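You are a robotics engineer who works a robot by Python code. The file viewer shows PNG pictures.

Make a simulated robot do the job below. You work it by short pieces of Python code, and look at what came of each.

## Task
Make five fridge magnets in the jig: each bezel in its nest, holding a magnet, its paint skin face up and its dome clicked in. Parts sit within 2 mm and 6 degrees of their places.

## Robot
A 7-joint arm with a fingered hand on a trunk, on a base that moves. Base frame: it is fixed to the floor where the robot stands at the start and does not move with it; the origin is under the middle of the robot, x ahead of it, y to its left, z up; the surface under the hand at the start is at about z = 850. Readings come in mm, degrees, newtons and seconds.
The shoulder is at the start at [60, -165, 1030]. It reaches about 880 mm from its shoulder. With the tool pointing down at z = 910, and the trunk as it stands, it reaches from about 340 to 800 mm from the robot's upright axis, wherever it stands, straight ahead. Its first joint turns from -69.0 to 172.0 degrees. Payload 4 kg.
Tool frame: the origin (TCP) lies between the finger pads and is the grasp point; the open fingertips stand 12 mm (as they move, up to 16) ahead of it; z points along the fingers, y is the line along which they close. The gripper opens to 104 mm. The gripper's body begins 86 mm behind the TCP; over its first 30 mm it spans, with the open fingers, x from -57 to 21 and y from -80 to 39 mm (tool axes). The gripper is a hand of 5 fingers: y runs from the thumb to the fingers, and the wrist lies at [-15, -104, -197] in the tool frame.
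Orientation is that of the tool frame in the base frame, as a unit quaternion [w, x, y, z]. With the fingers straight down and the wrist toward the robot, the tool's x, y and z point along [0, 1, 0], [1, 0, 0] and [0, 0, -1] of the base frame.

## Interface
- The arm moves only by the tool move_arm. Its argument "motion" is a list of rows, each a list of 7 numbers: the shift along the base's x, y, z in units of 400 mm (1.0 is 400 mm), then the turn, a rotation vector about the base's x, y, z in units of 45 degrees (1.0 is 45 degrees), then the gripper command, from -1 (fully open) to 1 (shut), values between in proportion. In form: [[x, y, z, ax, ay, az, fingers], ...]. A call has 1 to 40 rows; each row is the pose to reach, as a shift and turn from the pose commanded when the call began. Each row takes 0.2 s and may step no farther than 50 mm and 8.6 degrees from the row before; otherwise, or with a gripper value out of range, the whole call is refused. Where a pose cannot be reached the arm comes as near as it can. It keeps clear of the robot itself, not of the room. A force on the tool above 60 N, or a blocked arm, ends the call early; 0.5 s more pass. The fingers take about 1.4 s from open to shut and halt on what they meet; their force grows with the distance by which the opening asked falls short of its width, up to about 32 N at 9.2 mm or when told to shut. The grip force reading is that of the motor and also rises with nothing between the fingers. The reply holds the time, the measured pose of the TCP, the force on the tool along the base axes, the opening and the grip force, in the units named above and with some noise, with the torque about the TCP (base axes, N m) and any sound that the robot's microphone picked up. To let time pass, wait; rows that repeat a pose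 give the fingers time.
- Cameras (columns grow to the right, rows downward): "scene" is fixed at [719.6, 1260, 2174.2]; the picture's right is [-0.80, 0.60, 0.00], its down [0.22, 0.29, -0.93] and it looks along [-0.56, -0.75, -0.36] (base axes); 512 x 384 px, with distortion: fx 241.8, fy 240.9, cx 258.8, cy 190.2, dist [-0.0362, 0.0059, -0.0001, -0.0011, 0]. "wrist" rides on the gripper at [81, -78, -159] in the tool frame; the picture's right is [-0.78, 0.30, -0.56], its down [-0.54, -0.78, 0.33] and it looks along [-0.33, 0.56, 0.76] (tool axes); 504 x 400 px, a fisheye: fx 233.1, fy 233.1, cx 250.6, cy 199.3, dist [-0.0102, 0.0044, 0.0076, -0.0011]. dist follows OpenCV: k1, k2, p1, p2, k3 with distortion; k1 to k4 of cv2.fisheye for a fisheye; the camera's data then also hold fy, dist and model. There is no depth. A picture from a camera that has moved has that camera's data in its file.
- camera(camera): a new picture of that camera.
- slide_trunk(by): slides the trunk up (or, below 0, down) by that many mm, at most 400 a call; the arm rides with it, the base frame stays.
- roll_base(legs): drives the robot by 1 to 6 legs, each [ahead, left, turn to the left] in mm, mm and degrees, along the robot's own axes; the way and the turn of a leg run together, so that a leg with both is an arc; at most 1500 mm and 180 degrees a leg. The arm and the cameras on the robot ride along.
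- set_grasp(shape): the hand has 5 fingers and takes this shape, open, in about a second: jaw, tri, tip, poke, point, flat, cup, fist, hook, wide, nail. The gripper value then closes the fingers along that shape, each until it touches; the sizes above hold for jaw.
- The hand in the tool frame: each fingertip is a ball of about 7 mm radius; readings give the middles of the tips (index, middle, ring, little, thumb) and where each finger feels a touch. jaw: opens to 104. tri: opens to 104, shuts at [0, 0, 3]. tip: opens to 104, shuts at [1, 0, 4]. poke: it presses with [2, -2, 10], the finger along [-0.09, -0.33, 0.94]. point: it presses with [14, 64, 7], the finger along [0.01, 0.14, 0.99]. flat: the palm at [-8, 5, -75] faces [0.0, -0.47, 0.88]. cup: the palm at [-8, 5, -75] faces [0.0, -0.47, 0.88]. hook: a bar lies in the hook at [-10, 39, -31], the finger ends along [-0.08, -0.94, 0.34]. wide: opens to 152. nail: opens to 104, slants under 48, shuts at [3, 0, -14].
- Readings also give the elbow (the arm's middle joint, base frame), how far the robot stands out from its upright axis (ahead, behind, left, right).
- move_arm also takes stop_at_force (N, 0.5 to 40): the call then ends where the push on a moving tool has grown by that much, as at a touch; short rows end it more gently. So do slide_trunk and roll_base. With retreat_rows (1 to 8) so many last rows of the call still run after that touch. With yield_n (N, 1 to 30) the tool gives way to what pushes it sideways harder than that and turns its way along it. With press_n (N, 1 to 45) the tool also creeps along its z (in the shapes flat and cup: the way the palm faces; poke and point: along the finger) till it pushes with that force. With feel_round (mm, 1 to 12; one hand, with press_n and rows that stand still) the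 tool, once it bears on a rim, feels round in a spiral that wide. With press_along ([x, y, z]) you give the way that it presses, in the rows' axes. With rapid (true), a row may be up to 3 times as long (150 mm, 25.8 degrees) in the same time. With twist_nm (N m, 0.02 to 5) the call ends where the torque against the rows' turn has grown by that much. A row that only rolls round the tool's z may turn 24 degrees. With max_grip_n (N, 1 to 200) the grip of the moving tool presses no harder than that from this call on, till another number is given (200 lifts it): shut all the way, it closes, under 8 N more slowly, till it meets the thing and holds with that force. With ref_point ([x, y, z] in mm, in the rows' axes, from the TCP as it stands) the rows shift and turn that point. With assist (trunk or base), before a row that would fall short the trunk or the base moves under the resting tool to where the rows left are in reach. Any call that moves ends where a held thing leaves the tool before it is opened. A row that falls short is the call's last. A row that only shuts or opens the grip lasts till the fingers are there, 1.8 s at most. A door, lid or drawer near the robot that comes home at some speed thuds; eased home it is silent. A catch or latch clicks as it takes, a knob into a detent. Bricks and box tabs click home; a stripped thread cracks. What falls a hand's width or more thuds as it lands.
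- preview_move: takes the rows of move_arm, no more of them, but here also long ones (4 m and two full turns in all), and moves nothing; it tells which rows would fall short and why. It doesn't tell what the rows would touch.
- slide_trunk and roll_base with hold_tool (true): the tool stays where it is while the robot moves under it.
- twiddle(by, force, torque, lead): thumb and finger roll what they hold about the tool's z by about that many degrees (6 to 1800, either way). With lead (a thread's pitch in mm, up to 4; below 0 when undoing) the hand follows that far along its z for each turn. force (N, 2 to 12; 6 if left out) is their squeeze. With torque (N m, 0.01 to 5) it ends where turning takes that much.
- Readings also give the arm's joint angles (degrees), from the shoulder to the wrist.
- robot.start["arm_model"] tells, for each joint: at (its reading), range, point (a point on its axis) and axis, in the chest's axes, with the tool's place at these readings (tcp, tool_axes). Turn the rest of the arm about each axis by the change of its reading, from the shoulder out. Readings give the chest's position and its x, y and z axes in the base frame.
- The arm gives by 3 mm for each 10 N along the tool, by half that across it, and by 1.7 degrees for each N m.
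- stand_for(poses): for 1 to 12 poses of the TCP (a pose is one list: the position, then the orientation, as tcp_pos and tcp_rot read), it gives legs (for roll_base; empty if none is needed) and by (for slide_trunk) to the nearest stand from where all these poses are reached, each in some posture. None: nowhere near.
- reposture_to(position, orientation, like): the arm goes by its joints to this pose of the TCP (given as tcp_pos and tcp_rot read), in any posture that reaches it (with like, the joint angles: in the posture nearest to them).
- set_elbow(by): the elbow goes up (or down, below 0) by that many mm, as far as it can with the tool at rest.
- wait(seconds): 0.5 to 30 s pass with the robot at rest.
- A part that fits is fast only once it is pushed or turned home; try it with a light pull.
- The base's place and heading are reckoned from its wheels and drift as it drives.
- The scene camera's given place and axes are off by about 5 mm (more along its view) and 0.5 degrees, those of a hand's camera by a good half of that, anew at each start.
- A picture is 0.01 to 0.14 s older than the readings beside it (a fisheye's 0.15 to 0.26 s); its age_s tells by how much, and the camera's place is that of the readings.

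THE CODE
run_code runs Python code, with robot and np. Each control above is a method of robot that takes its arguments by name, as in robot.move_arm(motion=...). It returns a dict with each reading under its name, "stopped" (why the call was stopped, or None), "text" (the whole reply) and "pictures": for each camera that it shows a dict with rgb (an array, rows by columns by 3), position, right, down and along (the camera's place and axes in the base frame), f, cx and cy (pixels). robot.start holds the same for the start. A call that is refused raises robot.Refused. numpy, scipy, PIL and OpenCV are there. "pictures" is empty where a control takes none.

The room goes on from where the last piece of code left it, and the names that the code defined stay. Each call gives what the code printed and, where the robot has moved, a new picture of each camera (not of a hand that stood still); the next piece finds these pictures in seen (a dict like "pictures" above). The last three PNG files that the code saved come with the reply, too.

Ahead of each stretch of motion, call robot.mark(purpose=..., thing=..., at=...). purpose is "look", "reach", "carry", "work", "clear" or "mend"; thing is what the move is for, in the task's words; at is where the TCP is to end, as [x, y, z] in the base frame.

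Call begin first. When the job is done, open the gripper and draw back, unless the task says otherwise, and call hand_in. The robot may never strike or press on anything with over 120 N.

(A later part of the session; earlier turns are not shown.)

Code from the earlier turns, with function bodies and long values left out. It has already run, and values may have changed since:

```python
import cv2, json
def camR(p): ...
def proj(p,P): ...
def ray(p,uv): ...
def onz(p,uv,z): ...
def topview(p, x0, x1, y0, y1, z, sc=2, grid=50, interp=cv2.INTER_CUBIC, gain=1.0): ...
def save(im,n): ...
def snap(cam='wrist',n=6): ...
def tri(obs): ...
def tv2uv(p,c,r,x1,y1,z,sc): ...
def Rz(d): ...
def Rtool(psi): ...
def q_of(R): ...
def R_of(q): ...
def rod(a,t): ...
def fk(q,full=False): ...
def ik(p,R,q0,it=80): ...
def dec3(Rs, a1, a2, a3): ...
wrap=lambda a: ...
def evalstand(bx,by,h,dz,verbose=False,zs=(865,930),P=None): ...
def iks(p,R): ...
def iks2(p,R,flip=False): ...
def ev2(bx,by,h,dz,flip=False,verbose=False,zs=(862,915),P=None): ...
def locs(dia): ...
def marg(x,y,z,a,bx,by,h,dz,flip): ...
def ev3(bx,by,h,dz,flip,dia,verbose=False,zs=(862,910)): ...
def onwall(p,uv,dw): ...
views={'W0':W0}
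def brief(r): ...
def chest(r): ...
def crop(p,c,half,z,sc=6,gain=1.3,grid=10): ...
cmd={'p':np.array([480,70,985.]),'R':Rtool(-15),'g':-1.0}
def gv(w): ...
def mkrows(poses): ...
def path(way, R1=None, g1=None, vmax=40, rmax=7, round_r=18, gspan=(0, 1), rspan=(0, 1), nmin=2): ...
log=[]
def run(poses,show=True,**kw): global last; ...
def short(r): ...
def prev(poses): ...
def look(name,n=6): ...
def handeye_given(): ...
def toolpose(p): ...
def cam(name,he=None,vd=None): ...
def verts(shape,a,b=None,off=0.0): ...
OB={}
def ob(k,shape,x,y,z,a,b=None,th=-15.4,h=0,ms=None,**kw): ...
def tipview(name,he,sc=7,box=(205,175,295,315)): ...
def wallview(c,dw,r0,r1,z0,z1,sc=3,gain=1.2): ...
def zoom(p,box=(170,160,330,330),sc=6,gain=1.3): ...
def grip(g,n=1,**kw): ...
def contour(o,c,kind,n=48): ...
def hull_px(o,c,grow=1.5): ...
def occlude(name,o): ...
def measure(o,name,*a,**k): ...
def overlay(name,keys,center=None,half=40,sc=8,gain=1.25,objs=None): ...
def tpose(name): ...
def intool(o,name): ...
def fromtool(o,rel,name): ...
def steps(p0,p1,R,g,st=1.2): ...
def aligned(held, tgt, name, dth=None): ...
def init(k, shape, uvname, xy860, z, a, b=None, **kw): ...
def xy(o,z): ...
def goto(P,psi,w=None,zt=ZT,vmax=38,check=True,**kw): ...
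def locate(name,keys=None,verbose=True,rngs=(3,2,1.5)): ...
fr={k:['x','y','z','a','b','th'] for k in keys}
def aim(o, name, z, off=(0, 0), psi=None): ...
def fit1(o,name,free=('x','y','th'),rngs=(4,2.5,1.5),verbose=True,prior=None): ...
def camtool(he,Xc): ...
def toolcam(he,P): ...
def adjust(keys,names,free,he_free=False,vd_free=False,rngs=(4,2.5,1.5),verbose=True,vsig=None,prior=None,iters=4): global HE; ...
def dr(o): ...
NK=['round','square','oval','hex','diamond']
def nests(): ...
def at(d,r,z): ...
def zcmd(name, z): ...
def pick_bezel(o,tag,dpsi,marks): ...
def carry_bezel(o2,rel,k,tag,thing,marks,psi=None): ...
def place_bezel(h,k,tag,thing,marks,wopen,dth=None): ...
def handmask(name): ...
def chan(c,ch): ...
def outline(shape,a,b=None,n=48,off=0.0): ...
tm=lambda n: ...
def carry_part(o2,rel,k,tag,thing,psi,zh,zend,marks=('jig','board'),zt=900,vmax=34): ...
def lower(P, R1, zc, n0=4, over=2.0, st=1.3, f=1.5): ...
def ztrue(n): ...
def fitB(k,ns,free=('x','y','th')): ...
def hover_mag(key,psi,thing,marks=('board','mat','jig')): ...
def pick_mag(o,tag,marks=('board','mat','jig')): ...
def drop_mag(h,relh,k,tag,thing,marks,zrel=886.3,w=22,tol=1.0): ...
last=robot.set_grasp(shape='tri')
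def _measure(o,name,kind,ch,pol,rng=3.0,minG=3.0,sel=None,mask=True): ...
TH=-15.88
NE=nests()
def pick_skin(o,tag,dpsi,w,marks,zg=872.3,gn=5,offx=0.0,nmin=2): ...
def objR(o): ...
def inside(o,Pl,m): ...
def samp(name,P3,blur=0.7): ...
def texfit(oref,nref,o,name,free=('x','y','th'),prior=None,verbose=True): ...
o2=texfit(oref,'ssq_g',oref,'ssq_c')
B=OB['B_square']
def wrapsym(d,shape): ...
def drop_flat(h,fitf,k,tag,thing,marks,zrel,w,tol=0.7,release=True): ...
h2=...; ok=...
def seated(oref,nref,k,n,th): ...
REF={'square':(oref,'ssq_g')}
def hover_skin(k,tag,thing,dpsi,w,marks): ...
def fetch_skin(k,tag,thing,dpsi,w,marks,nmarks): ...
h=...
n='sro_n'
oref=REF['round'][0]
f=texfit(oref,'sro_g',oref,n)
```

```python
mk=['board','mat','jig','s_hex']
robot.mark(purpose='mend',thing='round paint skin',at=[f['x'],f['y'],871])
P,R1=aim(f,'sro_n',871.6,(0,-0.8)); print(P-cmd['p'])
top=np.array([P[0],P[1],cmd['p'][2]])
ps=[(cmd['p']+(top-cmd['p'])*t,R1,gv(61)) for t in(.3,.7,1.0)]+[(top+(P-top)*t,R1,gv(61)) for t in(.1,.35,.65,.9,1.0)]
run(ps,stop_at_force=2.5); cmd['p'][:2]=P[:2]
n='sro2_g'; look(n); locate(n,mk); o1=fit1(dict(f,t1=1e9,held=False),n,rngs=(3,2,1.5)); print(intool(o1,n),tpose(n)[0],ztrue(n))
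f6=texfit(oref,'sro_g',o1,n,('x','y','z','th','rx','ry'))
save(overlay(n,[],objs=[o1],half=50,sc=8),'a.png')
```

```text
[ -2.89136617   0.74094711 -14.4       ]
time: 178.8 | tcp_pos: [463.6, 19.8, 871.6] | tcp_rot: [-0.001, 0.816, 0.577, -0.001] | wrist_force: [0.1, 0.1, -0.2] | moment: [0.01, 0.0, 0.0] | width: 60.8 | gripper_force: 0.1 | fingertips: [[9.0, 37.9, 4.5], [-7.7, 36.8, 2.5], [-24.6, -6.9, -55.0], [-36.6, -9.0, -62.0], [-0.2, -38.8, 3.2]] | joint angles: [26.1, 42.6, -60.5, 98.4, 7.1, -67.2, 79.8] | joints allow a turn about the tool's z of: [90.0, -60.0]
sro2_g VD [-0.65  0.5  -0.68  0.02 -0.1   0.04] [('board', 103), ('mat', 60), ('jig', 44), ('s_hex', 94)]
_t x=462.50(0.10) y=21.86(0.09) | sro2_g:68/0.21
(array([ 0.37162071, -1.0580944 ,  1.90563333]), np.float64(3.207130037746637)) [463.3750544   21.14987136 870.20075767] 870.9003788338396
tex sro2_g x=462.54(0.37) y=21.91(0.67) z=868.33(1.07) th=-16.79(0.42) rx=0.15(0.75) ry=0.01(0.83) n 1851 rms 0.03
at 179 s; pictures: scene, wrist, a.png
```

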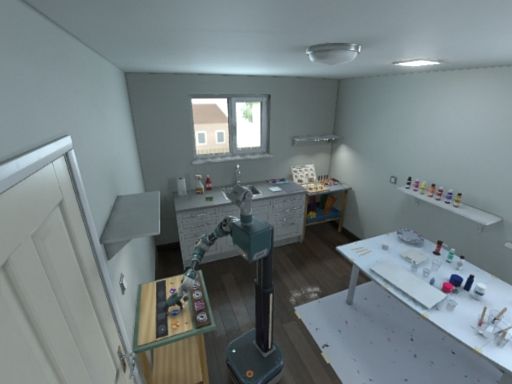

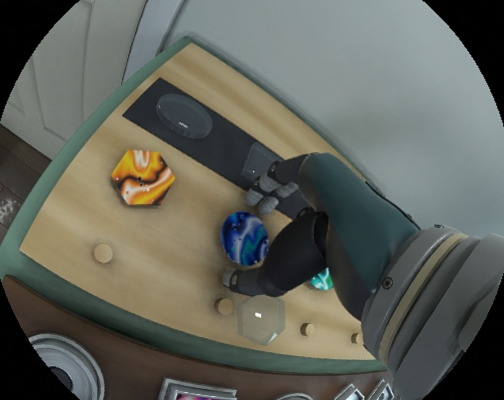

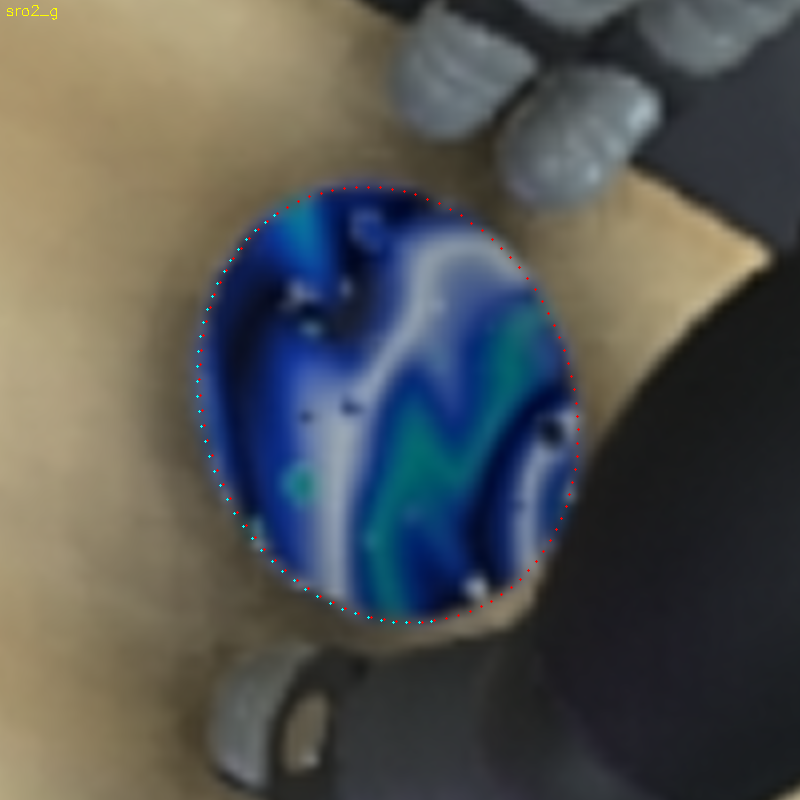

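```python
def goto_lift(P,psi,zt,vmax=34):
    # gentle start of the lift, then on as usual
    p0=cmd['p'].copy(); ps=[(p0+[0,0,z],cmd['R'],cmd['g']) for z in(1.5,5,11)]
    c0=dict(cmd); cmd['p']=ps[-1][0]
    q=path([[p0[0],p0[1],zt],[P[0],P[1],zt],P],Rtool(psi),vmax=vmax,round_r=11,rspan=(.2,.9)); cmd.update(c0)
    q=[t for t in q if np.linalg.norm(t[0]-ps[-1][0])>6]; ps+=q
    t=prev(ps); assert t.startswith('every row'),t
    return run(ps)
def carry_part(o2,rel,k,tag,thing,psi,zh,zend,marks=('jig','board'),zt=900,vmax=34):
    B=OB['B_'+k]; T=xy(B,zh)-Rtool(psi)@np.r_[rel[0][:2],0]
    robot.mark(purpose='carry',thing=thing,at=[T[0],T[1],zend])
    goto_lift(T,psi,zt,vmax); assert not last['stopped'],last['stopped']
    n=tag+'_n'; look(n); occlude(n,fromtool(o2,rel,n)); locate(n,list(marks)); return n
oref=o1; REF['round']=(oref,'sro2_g')
grip(1.0,max_grip_n=7)
n='sro2_c'; look(n); locate(n,mk); o2=texfit(oref,'sro2_g',oref,n); rel=intool(o2,n); print(rel,ztrue(n))
B=OB['B_round']
n=carry_part(o2,rel,'round','sro2','round paint skin',-20,899,890,('jig','board','mat','s_hex'),zt=903,vmax=30)
h=texfit(oref,'sro2_g',fromtool(o2,rel,n),n); print(intool(h,n),h['x']-B['x'],h['y']-B['y'])
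print(intool(texfit(oref,'sro2_g',h,n,('x','y','z','th','rx','ry')),n))
save(overlay(n,[],objs=[h,B],half=50,sc=8),'a.png')
```

```text
time: 180.3 | tcp_pos: [463.6, 19.7, 871.6] | tcp_rot: [-0.001, 0.816, 0.577, -0.001] | wrist_force: [-0.9, 0.4, 0.6] | mean force: [0.04, 0.02, 0.7] | moment: [0.01, -0.01, 0.0] | width: 40.3 | gripper_force: 7.2 | fingertips: [[10.1, 28.0, 3.9], [-9.1, 26.7, 4.1], [-25.2, -7.3, -60.2], [-35.9, -7.9, -66.5], [0.3, -30.1, 3.5]] | touch: [[8.3, 22.6, 3.8], [-7.3, 21.4, 4.1], -, -, [1.0, -24.4, 2.8]] | joint angles: [26.1, 42.6, -60.5, 98.4, 7.1, -67.2, 79.8] | joints allow a turn about the tool's z of: [90.0, -60.0]
sro2_c VD [-0.64  0.08 -1.42  0.01 -0.08  0.06] [('board', 103), ('mat', 60), ('jig', 41), ('s_hex', 94)]
tex sro2_c x=463.73(0.11) y=21.33(0.07) th=-16.94(0.33) n 1666 rms 0.088
(array([0.67315447, 0.1028183 , 1.27473145]), np.float64(2.4717555157869526)) 870.5861508408643
time: 183.3 | tcp_pos: [336.2, 157.8, 898.4] | tcp_rot: [-0.002, 0.817, 0.576, 0.0] | wrist_force: [-1.0, -0.5, 0.2] | moment: [0.03, -0.03, 0.01] | width: 40.2 | gripper_force: 7.2 | fingertips: [[8.1, 28.5, 4.2], [-8.3, 27.1, 4.4], [-24.8, -4.0, -65.3], [-37.0, -4.8, -70.6], [0.3, -30.1, 3.5]] | touch: [[6.8, 22.6, 3.6], [-6.8, 21.7, 3.9], -, -, [-0.4, -24.7, 3.4]] | joint angles: [17.8, 30.4, -68.5, 115.8, -9.5, -92.7, 88.4] | joints allow a turn about the tool's z of: [60.0, -100.0]
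sro2_n VD [ 1.4  -0.32  1.38 -0.07 -0.11 -0.04] [('jig', 43), ('board', 98), ('mat', 74), ('s_hex', 90)]
tex sro2_n x=337.64(0.12) y=160.16(0.08) th=-16.06(0.37) n 1684 rms 0.083
(array([ 0.74249548, -0.41280717,  1.27671353]), np.float64(3.5101641226111475)) -0.12698120138219338 -0.10978838746018482
tex sro2_n x=337.49(0.57) y=160.50(1.02) z=899.36(1.62) th=-16.42(0.57) rx=-0.38(1.05) ry=0.74(1.20) n 1683 rms 0.083
(array([ 1.01501054, -0.66647947,  0.7485797 ]), np.float64(3.1546565415923986))
at 183 s; pictures: scene, wrist, a.png
```

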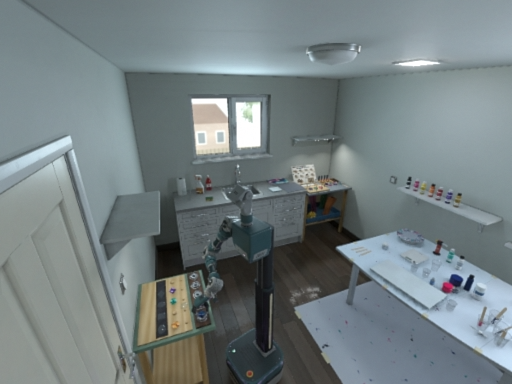

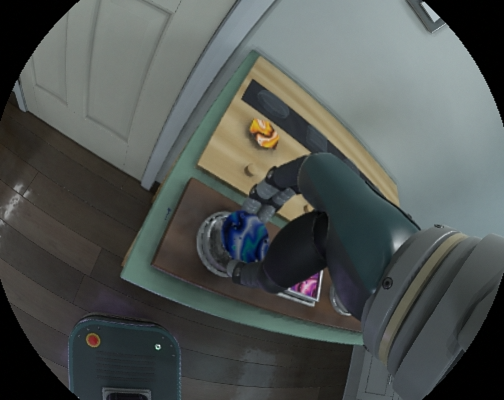

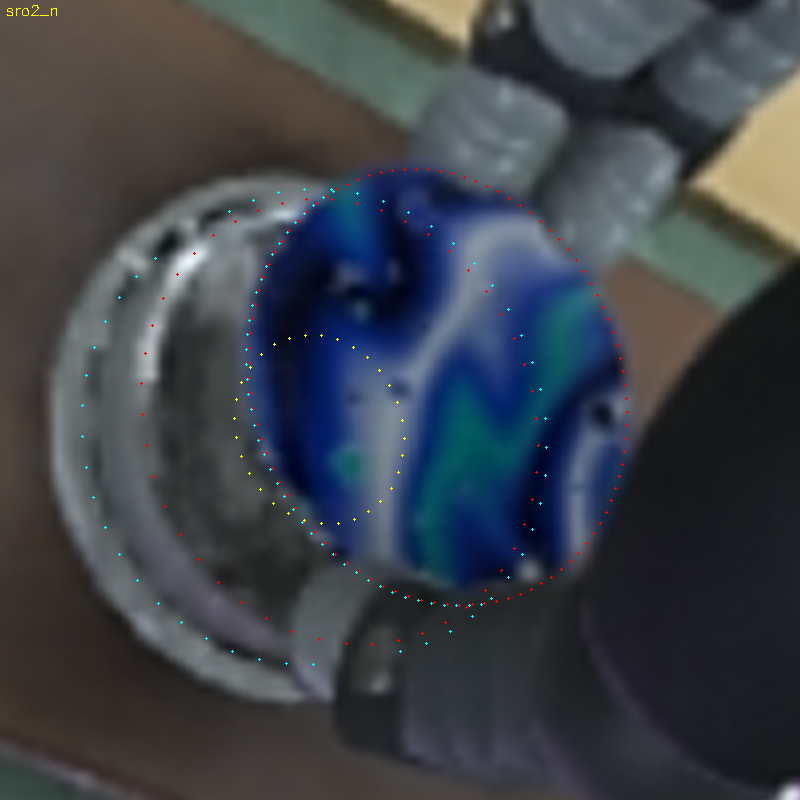

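```python
def finish_skin(k,tag,thing,h,zin,w,marks):
    oref,nref=REF[k]; n=tag+'_n'; r_=intool(h,n); r_[0][2]=zin
    h=texfit(oref,nref,fromtool(h,r_,n),n)
    h2,ok=drop_flat(h,lambda o,n:texfit(oref,nref,o,n),k,tag,thing,marks,890.3,w,tol=0.75)
    if ok:
        f=seated(oref,nref,k,tag+'_o',h2['th']); save(overlay(tag+'_o',[],objs=[f,OB['B_'+k]],half=50,sc=8),'a.png'); return f
f=finish_skin('round','sro2','round paint skin',h,2.0,55,('jig','board','mat','s_hex'))
```

```text
tex sro2_n x=337.86(0.13) y=159.71(0.08) th=-16.10(0.37) n 1685 rms 0.086
corr [-0.1   0.56  0.  ]
time: 185.1 | tcp_pos: [336.7, 160.1, 891.1] | tcp_rot: [-0.002, 0.817, 0.577, 0.0] | wrist_force: [0.2, 0.2, 1.0] | moment: [-0.03, 0.0, 0.01] | width: 40.2 | gripper_force: 6.9 | fingertips: [[8.1, 28.5, 4.2], [-8.3, 27.1, 4.4], [-24.8, -4.0, -65.3], [-37.0, -4.8, -70.6], [0.3, -30.1, 3.5]] | touch: [[7.6, 23.3, 3.7], [-8.1, 23.6, 6.3], -, -, [0.7, -24.8, 2.9]] | joint angles: [17.4, 30.0, -68.7, 114.4, -10.1, -91.6, 88.7] | joints allow a turn about the tool's z of: [70.0, -100.0] | stopped in row 4: the force on the tool changed by as much as was asked; the commanded pose now lies on the row's line, as far along as the tool got
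sro2_p0 VD [-1.09  0.04 -0.59  0.03 -0.03 -0.11] [('jig', 38), ('board', 94), ('mat', 86), ('s_hex', 89)]
tex sro2_p0 x=336.83(0.12) y=161.40(0.08) th=-16.10(0.36) n 1685 rms 0.089
err [-0.93  1.12] 0.0 tcp z 890.3 in hand [ 0.42 -0.21  2.  ]
time: 185.6 | tcp_pos: [338.0, 158.4, 890.7] | tcp_rot: [-0.002, 0.817, 0.577, 0.0] | wrist_force: [-0.1, 0.0, -0.2] | moment: [0.04, 0.03, -0.01] | width: 40.2 | gripper_force: 7.3 | fingertips: [[8.1, 28.5, 4.2], [-8.3, 27.1, 4.4], [-24.8, -4.0, -65.3], [-37.0, -4.8, -70.6], [0.3, -30.1, 3.5]] | touch: [[6.3, 22.8, 3.7], [-7.8, 22.4, 3.5], -, -, [0.2, -25.1, 3.5]] | joint angles: [17.5, 30.1, -68.6, 114.5, -9.8, -91.5, 88.6] | joints allow a turn about the tool's z of: [70.0, -100.0]
sro2_p1 VD [-0.78  1.61 -2.22 -0.06 -0.06 -0.04] [('jig', 43), ('board', 96), ('mat', 87), ('s_hex', 92)]
tex sro2_p1 x=336.76(0.12) y=161.43(0.08) th=-16.13(0.36) n 1684 rms 0.09
err [-1.    1.16] 0.0 tcp z 890.2 in hand [ 0.44 -0.2   2.  ]
time: 186.2 | tcp_pos: [340.0, 158.0, 891.1] | tcp_rot: [-0.002, 0.817, 0.577, -0.001] | wrist_force: [-0.6, 0.4, -0.4] | moment: [-0.04, 0.01, 0.02] | width: 40.2 | gripper_force: 6.9 | fingertips: [[8.1, 28.5, 4.2], [-8.3, 27.1, 4.4], [-24.8, -4.0, -65.3], [-37.0, -4.8, -70.6], [0.3, -30.1, 3.5]] | touch: [[7.1, 22.8, 4.3], [-6.9, 21.3, 4.9], -, -, [-0.2, -24.8, 3.3]] | joint angles: [17.5, 30.3, -68.5, 114.4, -9.7, -91.3, 88.6] | joints allow a turn about the tool's z of: [70.0, -100.0]
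sro2_p2 VD [-1.02  1.08 -0.01  0.03 -0.09 -0.1 ] [('jig', 41), ('board', 90), ('mat', 85), ('s_hex', 91)]
tex sro2_p2 x=337.72(0.12) y=160.14(0.08) th=-16.01(0.36) n 1683 rms 0.084
err [-0.05 -0.13] 0.0 tcp z 890.8 in hand [ 0.39 -0.12  2.  ]
time: 187.8 | tcp_pos: [340.0, 158.0, 891.2] | tcp_rot: [-0.002, 0.817, 0.577, 0.0] | wrist_force: [-0.9, -0.6, -0.1] | mean force: [0.05, 0.06, 0.18] | moment: [0.01, 0.0, -0.01] | width: 55.7 | gripper_force: 0.0 | fingertips: [[8.1, 33.7, 3.6], [-7.4, 34.8, 4.7], [-24.9, -7.1, -57.6], [-36.2, -8.3, -62.2], [0.4, -35.8, 2.9]] | joint angles: [17.5, 30.3, -68.5, 114.4, -9.7, -91.3, 88.6] | joints allow a turn about the tool's z of: [70.0, -100.0]
sro2_o VD [-0.14  0.04 -0.46  0.03 -0.08 -0.1 ] [('jig', 41), ('board', 91), ('mat', 85), ('s_hex', 87)]
tex sro2_o x=340.40(0.68) y=155.31(1.24) z=870.29(2.09) th=-19.03(0.77) rx=-8.87(2.03) ry=-1.21(1.73) n 1767 rms 0.13
  off bezel 2.63 -4.96
at 188 s; pictures: scene, wrist, a.png
```

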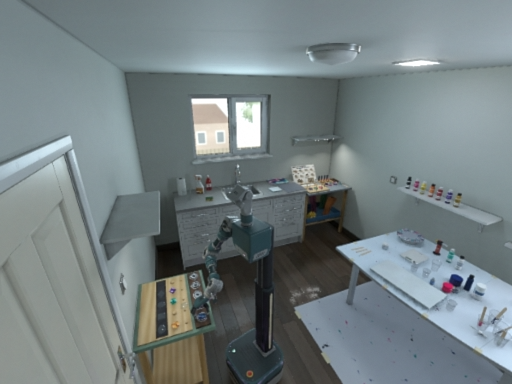

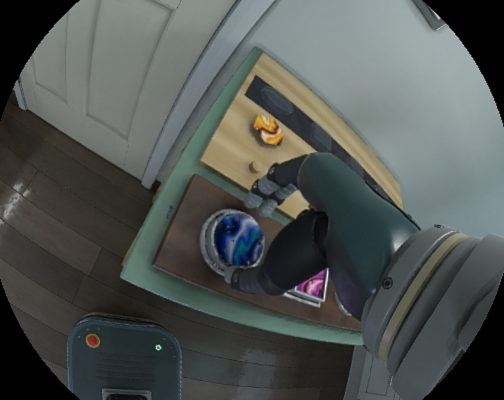

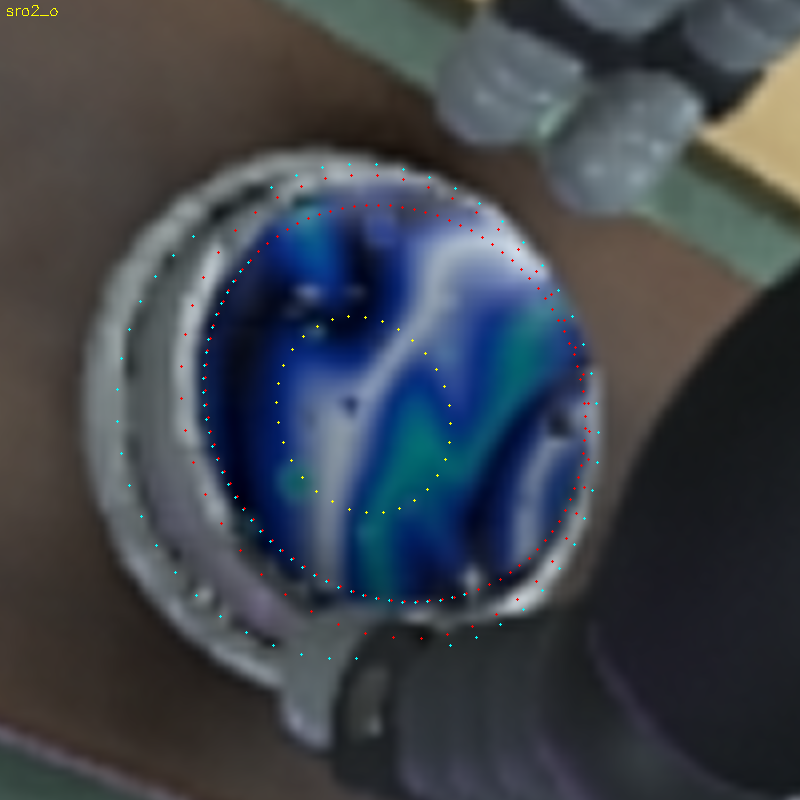

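```python
n='sro2_o'; B=OB['B_round']; oref,nref=REF['round']
g=texfit(oref,nref,dict(f,x=B['x']+.5,y=B['y']-1,z=875.4),n,('x','y','th','rx','ry')); print(g['x']-B['x'],g['y']-B['y'])
nn=objR(g)[:,2]; print('normal',nn, 'high side toward',-nn[:2]/np.linalg.norm(nn[:2]))
save(np.hstack([zoom(views[n],(190,195,280,285),7,1.7),zoom(views['m1_o'],(190,195,280,285),7,1.7)]),'a.png')
save(overlay(n,[],objs=[g,B],half=40,sc=11,gain=1.6),'b.png')
```

```text
tex sro2_o x=338.81(0.14) y=158.32(0.09) th=-18.46(0.71) rx=-4.92(0.97) ry=-1.24(1.56) n 1796 rms 0.132
1.043791733902026 -1.9489269523666337
normal [0.0066153  0.08814896 0.99608534] high side toward [-0.07483643 -0.99719582]
at 188 s; pictures: a.png, b.png
```

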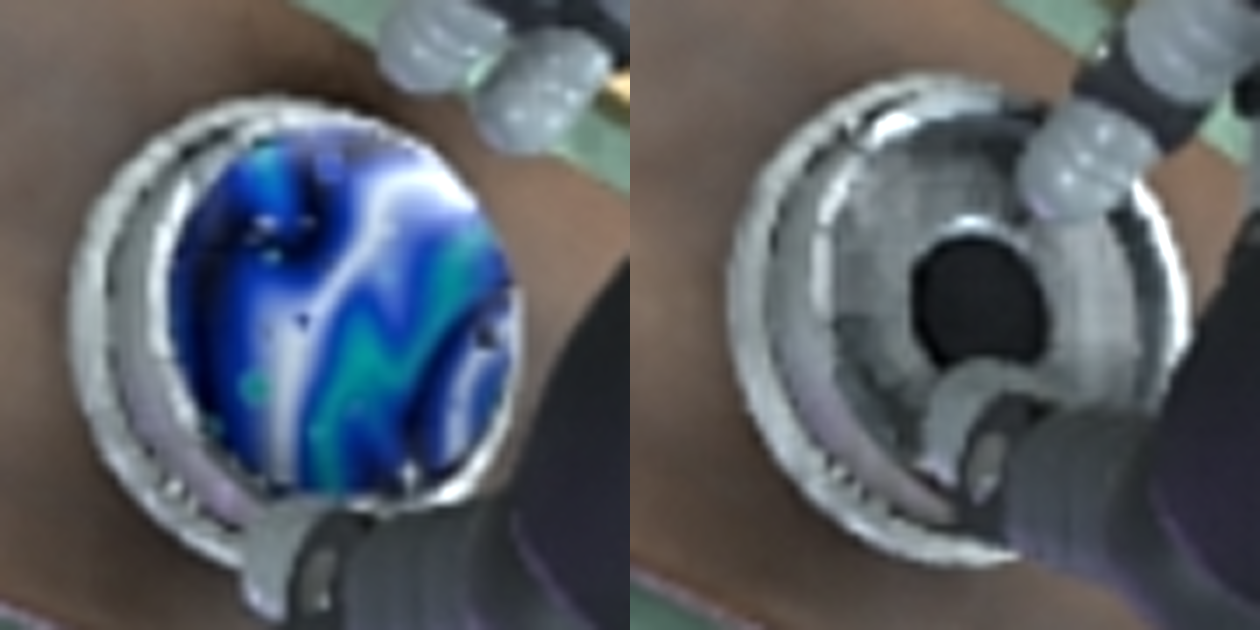

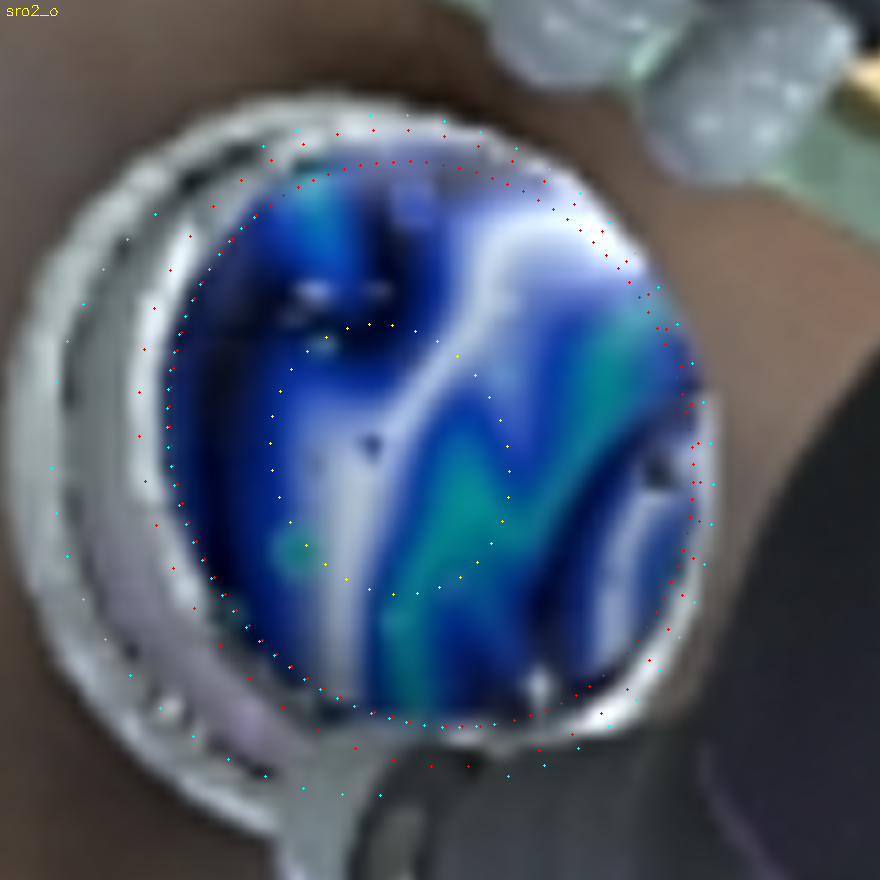

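```python
c=cam(n); cen=np.mean([proj(c,[o['x'],o['y'],o['z']]) for o in(g,B)],0)
pts_=np.array([[500,140],[610,235],[705,400]])/11+cen-40
X=onz(c,pts_,878.5)-xy(B,878.5); print(X.round(1),np.degrees(np.arctan2(X[:,1],X[:,0])).round(),np.linalg.norm(X,axis=1).round(1))
t,R=tpose(n); print(t, R.T@(xy(B,878)-t))
# texture match without the rim-hidden border, tilt tied to a skin leaning on the rim
best=[]
for az in range(-110,20,15):
    u=np.array([np.cos(np.radians(az)),np.sin(np.radians(az)),0]); Rr=Rz(-18).T@np.cross(u,[0,0,1])*8.3
    gg=texfit(dict(oref,a=21),nref,dict(g,z=875.6,rx=Rr[0],ry=Rr[1]),n,('x','y','th'),verbose=True); print('   az',az,round(gg['x']-B['x'],2),round(gg['y']-B['y'],2),round(np.degrees(np.arctan2(gg['y']-B['y'],gg['x']-B['x']))))
```

```text
[[ 27.   -4.7   0. ]
 [ 20.8 -16.1   0. ]
 [  7.6 -26.3   0. ]] [-10. -38. -74.] [27.4 26.3 27.4]
[338.573096   158.75763745 890.08154242] [ 1.13386725 -1.21372567 12.08950618]
tex sro2_o x=338.90(0.15) y=158.34(0.09) th=-19.63(0.45) n 1395 rms 0.111
   az -110 1.14 -1.93 -60
tex sro2_o x=338.92(0.14) y=158.32(0.09) th=-18.78(0.45) n 1395 rms 0.109
   az -95 1.16 -1.95 -59
tex sro2_o x=338.92(0.14) y=158.31(0.09) th=-17.91(0.44) n 1395 rms 0.108
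   az -80 1.15 -1.96 -59
tex sro2_o x=338.89(0.14) y=158.31(0.09) th=-17.07(0.44) n 1395 rms 0.107
   az -65 1.13 -1.96 -60
tex sro2_o x=338.85(0.14) y=158.31(0.09) th=-16.34(0.44) n 1395 rms 0.108
   az -50 1.09 -1.96 -61
tex sro2_o x=338.79(0.14) y=158.33(0.09) th=-15.83(0.45) n 1395 rms 0.112
   az -35 1.03 -1.94 -62
tex sro2_o x=338.71(0.15) y=158.38(0.10) th=-15.62(0.46) n 1394 rms 0.119
   az -20 0.95 -1.89 -63
tex sro2_o x=338.62(0.15) y=158.45(0.10) th=-15.66(0.46) n 1394 rms 0.127
   az -5 0.85 -1.82 -65
tex sro2_o x=338.53(0.16) y=158.53(0.10) th=-15.97(0.47) n 1394 rms 0.135
   az 10 0.76 -1.74 -66
at 188 s; pictures: none, as the robot has not moved
```

```python
robot.mark(purpose='mend',thing='round paint skin',at=cmd['p'].tolist())
run([(cmd['p'],cmd['R'],gv(w)) for w in(48,42,36,30,30)],max_grip_n=2.5)
n='sro3'; look(n); locate(n,['jig','board','mat','s_hex'])
f=seated(dict(oref,a=22),nref,'round',n,-17)
save(overlay(n,[],objs=[dict(f,a=24),B],half=42,sc=10,gain=1.6),'a.png')
```

```text
time: 190.5 | tcp_pos: [340.0, 157.9, 891.2] | tcp_rot: [-0.002, 0.817, 0.577, 0.0] | wrist_force: [0.4, -0.2, 0.2] | mean force: [0.14, 0.03, 0.14] | moment: [0.01, 0.01, 0.04] | width: 29.8 | gripper_force: 0.0 | fingertips: [[9.0, 22.4, 3.8], [-9.2, 21.9, 4.5], [-25.1, -6.8, -54.7], [-35.8, -7.8, -61.6], [0.3, -23.1, 3.1]] | joint angles: [17.5, 30.3, -68.5, 114.4, -9.7, -91.3, 88.6] | joints allow a turn about the tool's z of: [70.0, -100.0]
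sro3 VD [-0.16  0.09 -0.51  0.03 -0.09 -0.1 ] [('jig', 38), ('board', 90), ('mat', 85), ('s_hex', 87)]
tex sro3 x=337.68(0.91) y=159.73(1.61) z=873.00(2.84) th=-16.79(0.93) rx=-0.22(2.08) ry=3.58(2.05) n 1140 rms 0.103
  off bezel -0.08 -0.54
at 191 s; pictures: scene, wrist, a.png
```

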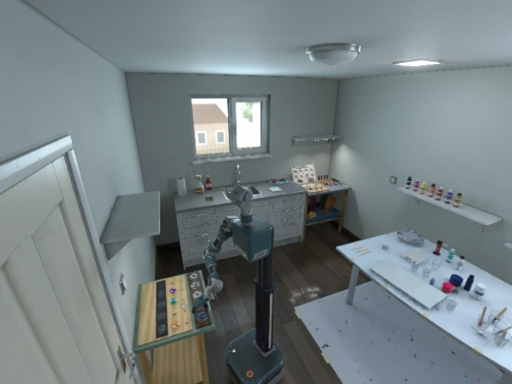

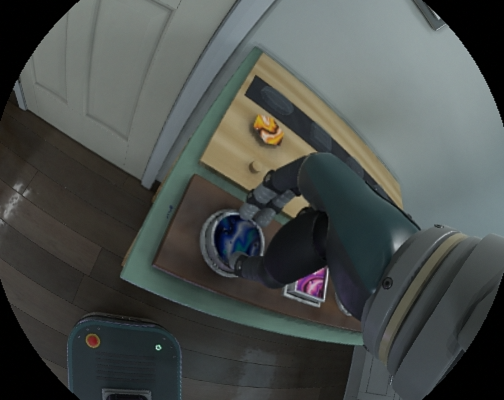

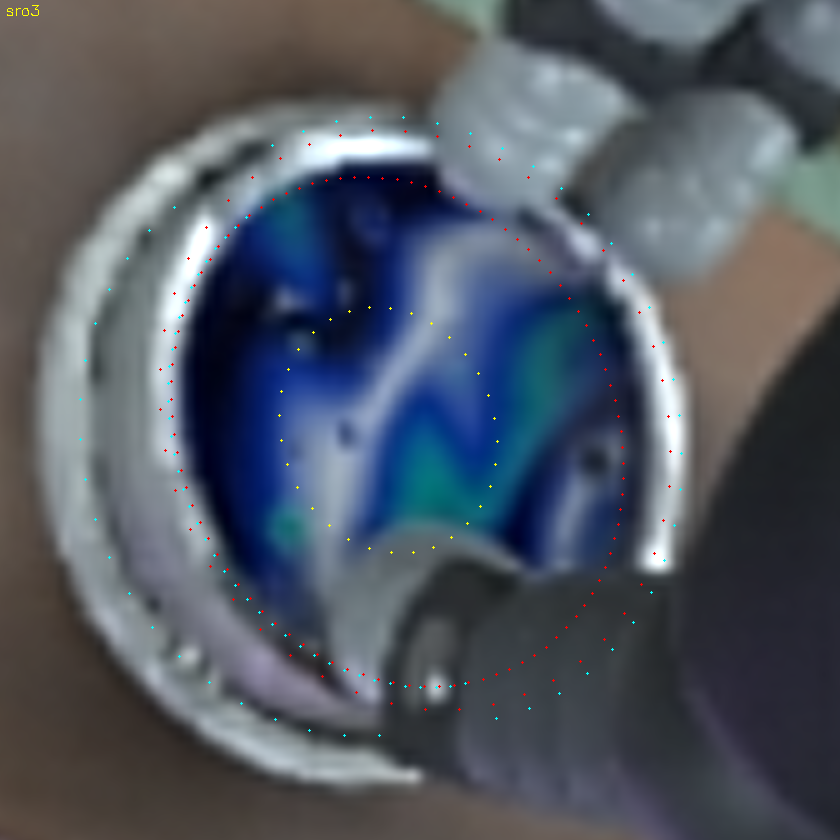

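```python
_m2=measure
def measure(o,name,*a,**k):
    m=_m2(o,name,*a,**k)
    if o.get('behind') and len(m['idx']) and views[name]['r']['time']>=o['tb']:
        H=hull_px(dict(OB[o['behind']],h=9),cam(name),1.0)
        ok=np.array([cv2.pointPolygonTest(H,(float(u),float(v)),False)<0 for u,v in m['tg']])
        for f in('idx','tg','nv','g'): m[f]=m[f][ok]
    return m
TB=dict(round=tm('bro_n'),square=tm('bsq_n'),oval=tm('bov_n'),hex=tm('bhx_n'),diamond=tm('bdi_n'))
OB['n_diamond'].update(a=44.9,b=33.2); OB['n_square'].update(a=27.8)
for k in NK:
    o=OB['n_'+k]; OB['N_'+k]=dict(shape=k,z=868.8,a=o['a'],b=o['b'],off=2.0,h=6,ms=[('sil','gray',-1,dict(minG=6))],behind='B_'+k,tb=TB[k],n=96,sig=.4,**NE[k]); fr['N_'+k]=['x','y','z','off','h']
fr['N_diamond']+=['a']; fr['N_oval']+=['a']
OB['B_ro1']=dict(OB['B_round'],t1=tm('sro2_p0')); OB['B_round']['t0']=tm('sro2_p0'); OB['B_sq1']=dict(OB['B_square'],t1=tm('ssq_p0')); OB['B_square']['t0']=tm('ssq_p0')
OB['B_di1']=dict(OB['B_diamond'],t1=tm('m2_p0')); OB['B_diamond']['t0']=tm('m2_p0'); OB['B_hex']['t0']=tm('m5_o')
for k in('B_ro1','B_sq1','B_di1'): fr[k]=['x','y','z','th','a']
for k in NK: fr['B_'+k]=['x','y','th']
names2=['W2','W3','bsq_h','bsq_n','bdi_h','bdi_n','bhx_h','bhx_n','bov_h','bov_n','bro_n','m1_h','m1_c','m3_h','m3_c','m3_n','m3_o','m4_h','m4_n','m4_o','m5_h','m5_n','m5_o','m2_h','m2_n','m2_o','ssq_h','ssq_n','ssq_p1','ssq_o','sro_h','sro_g','sro2_g','sro2_n','sro2_p2','sro2_o','sro3']
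keys2=['mat','jig','board','n_round','n_oval','n_hex','m1','m3','m4','m5','s_hex','s_oval','s_diamond','B_ro1','B_sq1','B_di1']+['B_'+k for k in NK]+['N_'+k for k in NK]
for k in NK: fr['s_'+k]=['x','y','z','th']
adjust(['N_'+k for k in NK],names2,fr,rngs=(2.5,1.5),verbose=False)
M=adjust(keys2,names2,fr,True,True,rngs=(2,1.5),verbose=2,iters=3,vsig=(1.2,0.06))
for k in keys2: print(k,dr(OB[k]),end='; ')
save(np.hstack([overlay(n,['N_round','B_round'],half=45,sc=5) for n in('sro2_p2','sro3','ssq_o')]),'a.png')
```

```text
mat x=516.18(0.39) y=-98.87(0.51) z=859.02(0.09) a=250.28(0.11) b=35.35(0.02) th=-15.97(0.03) | 37 fits, worst [(0.19, 'bov_h'), (0.2, 'bdi_h')]
jig x=283.02(0.38) y=-32.14(0.49) z=862.53(0.10) a=260.07(0.13) b=48.07(0.04) th=-15.94(0.03) h=-3.97(0.26) | 33 fits, worst [(0.59, 'ssq_h'), (0.66, 'W3')]
board x=497.08(0.39) y=-93.46(0.51) z=857.92(0.09) a=260.09(0.12) b=155.11(0.09) th=-15.95(0.03) | 37 fits, worst [(0.22, 'sro3'), (0.41, 'bsq_h')]
n_round x=337.85(0.39) y=160.11(0.49) z=868.38(0.14) a=30.55(0.04) | W2:48/0.11 W3:48/0.10 bsq_n:48/0.11 bov_n:48/0.10
n_oval x=282.85(0.38) y=-32.46(0.49) z=868.40(0.15) a=36.74(0.07) b=26.76(0.05) th=-16.07(0.28) | 5 fits, worst [(0.12, 'W3'), (0.2, 'W2')]
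n_hex x=255.38(0.39) y=-128.61(0.50) z=868.71(0.23) a=29.21(0.05) th=-15.83(0.29) | W2:22/0.19 W3:19/0.11 bdi_n:48/0.09
m1 x=431.53(0.39) y=133.54(0.50) z=870.78(0.16) a=9.82(0.05) h=3.56(0.20) | 6 fits, worst [(0.11, 'bro_n'), (0.11, 'm1_h')]
m3 x=376.49(0.38) y=-59.12(0.49) z=870.53(0.14) a=9.89(0.05) h=3.53(0.19) | 8 fits, worst [(0.12, 'bov_n'), (0.19, 'm3_h')]
m4 x=349.02(0.39) y=-155.42(0.50) z=870.57(0.18) a=9.83(0.07) h=3.64(0.28) | 5 fits, worst [(0.1, 'bhx_n'), (0.11, 'W2')]
m5 x=321.50(0.41) y=-251.44(0.52) z=870.56(0.22) a=9.88(0.08) h=3.29(0.23) | 7 fits, worst [(0.17, 'm5_h'), (0.21, 'bhx_n')]
s_hex x=494.12(0.39) y=115.59(0.50) z=868.75(0.09) th=-16.22(0.16) | 23 fits, worst [(0.21, 'sro2_n'), (0.21, 'sro2_p2')]
s_oval x=439.17(0.38) y=-77.04(0.50) z=868.33(0.09) th=-15.65(0.16) | 24 fits, worst [(0.31, 'm3_n'), (0.39, 'W2')]
s_diamond x=409.90(0.39) y=-178.06(0.50) z=868.25(0.09) th=-15.34(0.12) | 17 fits, worst [(0.21, 'm5_o'), (0.53, 'm3_h')]
B_ro1 x=338.00(0.39) y=160.25(0.49) z=878.16(0.13) a=27.83(0.03) | 11 fits, worst [(0.45, 'sro2_g'), (0.54, 'sro_g')]
B_sq1 x=310.91(0.38) y=63.13(0.49) z=876.92(0.12) th=-15.43(0.16) a=25.29(0.03) | 6 fits, worst [(0.15, 'ssq_n'), (0.22, 'm5_n')]
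B_di1 x=227.61(0.40) y=-225.48(0.51) z=878.19(0.16) th=-16.04(0.18) a=40.39(0.14) | 12 fits, worst [(0.52, 'm2_n'), (0.77, 'm2_h')]
B_round x=338.00(0.41) y=159.61(0.50) | sro2_p2:13/0.21 sro2_o:29/0.17 sro3:24/0.12
B_square x=311.15(0.38) y=63.26(0.50) th=-15.81(0.26) | 8 fits, worst [(0.24, 'sro2_n'), (0.32, 'sro2_g')]
B_oval x=282.91(0.38) y=-32.25(0.49) th=-14.69(0.27) | 9 fits, worst [(0.21, 'm4_o'), (0.25, 'ssq_n')]
B_hex x=255.51(0.39) y=-128.75(0.50) th=-15.53(0.28) | 5 fits, worst [(0.22, 'm2_h'), (0.29, 'm5_o')]
B_diamond x=227.51(0.41) y=-225.77(0.52) th=-15.94(0.51) | m2_o:22/0.23 m2_o:23/0.27 ssq_h:13/0.59
N_round x=337.89(0.38) y=160.29(0.49) z=869.09(0.13) off=1.79(0.03) h=2.87(0.20) | 22 fits, worst [(0.69, 'm4_o'), (0.88, 'm3_h')]
N_square x=310.43(0.38) y=63.88(0.49) z=868.70(0.17) off=1.92(0.03) h=0.77(0.25) | 26 fits, worst [(0.92, 'ssq_o'), (1.1, 'bsq_n')]
N_oval x=282.73(0.37) y=-32.52(0.49) z=869.65(0.14) off=1.52(0.03) h=4.03(0.20) a=36.48(0.05) | 26 fits, worst [(0.61, 'm5_h'), (0.62, 'W3')]
N_hex x=255.47(0.38) y=-128.69(0.49) z=868.72(0.15) off=1.63(0.03) h=0.46(0.20) | 21 fits, worst [(0.19, 'm5_o'), (0.58, 'm4_n')]
N_diamond x=227.97(0.40) y=-224.91(0.50) z=868.54(0.25) off=1.70(0.07) h=0.18(0.30) a=44.94(0.14) | 12 fits, worst [(0.18, 'm5_n'), (0.3, 'bdi_n')]
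HE [-0.78  3.55 -4.31  0.27  0.08 -0.24] [0.41 0.36 0.27 0.02 0.02 0.03]
W2 [-1.41 -0.23 -0.65 -0.02 -0.03  0.1 ]
W3 [ 2.05  0.42 -0.87  0.02  0.05  0.02]
bsq_h [ 1.46  1.07 -0.04 -0.02  0.01 -0.  ]
bsq_n [ 0.57 -0.03 -0.53 -0.08  0.02 -0.01]
bdi_h [-0.56 -0.68  2.11  0.01  0.03 -0.02]
bdi_n [-0.47 -0.47 -0.8   0.01  0.05 -0.03]
bhx_h [ 1.33 -0.99 -1.22 -0.01  0.06 -0.02]
bhx_n [-0.26 -0.22 -0.62  0.06 -0.05 -0.07]
bov_h [ 0.91 -0.47  0.65  0.02  0.08  0.02]
bov_n [ 0.99 -0.44 -0.03 -0.02 -0.02  0.01]
bro_n [-0.01  0.68  1.07 -0.    0.02 -0.06]
m1_h [-1.4  -0.77  0.16  0.02 -0.1  -0.05]
m1_c [-0.05 -0.03 -0.4  -0.05  0.08 -0.01]
m3_h [-0.06  0.05 -1.04  0.05 -0.01 -0.01]
m3_c [-0.11 -0.26 -0.51 -0.01  0.04 -0.08]
m3_n [ 0.98 -0.31  3.14 -0.06 -0.08  0.11]
m3_o [-0.42  0.4  -0.44  0.08 -0.02  0.06]
m4_h [ 1.14 -0.32  0.76  0.04 -0.04 -0.05]
m4_n [-0.76  0.14  3.47  0.01  0.04  0.03]
m4_o [ 0.08  0.52 -0.73 -0.03  0.01  0.04]
m5_h [ 0.05  0.05 -1.04  0.01  0.02  0.04]
m5_n [-0.43  0.01 -1.12 -0.   -0.09  0.06]
m5_o [ 0.12 -0.37 -0.04 -0.1  -0.08  0.  ]
m2_h [-1.52  0.13 -0.02  0.06  0.07 -0.03]
m2_n [-2.55 -0.67 -0.98 -0.    0.01 -0.01]
m2_o [-0.81  0.99 -0.18 -0.01  0.02  0.02]
ssq_h [-1.54  0.34 -1.22  0.03  0.02 -0.08]
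ssq_n [-0.38  0.34  0.53  0.02  0.04  0.  ]
ssq_p1 [-0.14 -0.09  1.33 -0.03  0.04  0.02]
ssq_o [-0.11  0.07  1.28 -0.05  0.04 -0.  ]
sro_h [ 1.47  1.28  1.46 -0.02  0.    0.02]
sro_g [ 0.76 -0.88 -0.88  0.01 -0.04 -0.  ]
sro2_g [-0.34  0.76 -0.34  0.01 -0.06 -0.02]
sro2_n [ 1.85 -0.37  1.71 -0.08 -0.03  0.04]
sro2_p2 [-0.8   0.81  0.02  0.06 -0.07 -0.01]
sro2_o [ 0.14 -0.29 -0.55  0.05 -0.07 -0.  ]
sro3 [ 0.24 -0.14 -0.51  0.05 -0.06 -0.01]
mat [523.53  46.14]; jig [281.01  46.53]; board [503.68  46.12]; n_round [281.14 246.45]; n_oval [280.93  46.17]; n_hex [280.82 -53.82]; m1 [378.52 246.52]; m3 [378.3   46.15]; m4 [378.22 -53.99]; m5 [ 378.03 -153.87]; s_hex [443.63 246.38]; s_oval [443.49  46.06]; s_diamond [442.98 -59.11]; B_ro1 [281.26 246.62]; B_sq1 [281.78 145.79]; B_di1 [ 280.62 -154.6 ]; B_round [281.43 246.  ]; B_square [281.97 145.98]; B_oval [280.94  46.39]; B_hex [280.99 -53.92]; B_diamond [ 280.6 -154.9]; N_round [281.13 246.62]; N_square [281.1  146.38]; N_oval [280.84  46.09]; N_hex [280.93 -53.87]; N_diamond [ 280.81 -153.95];
at 191 s; pictures: a.png
```

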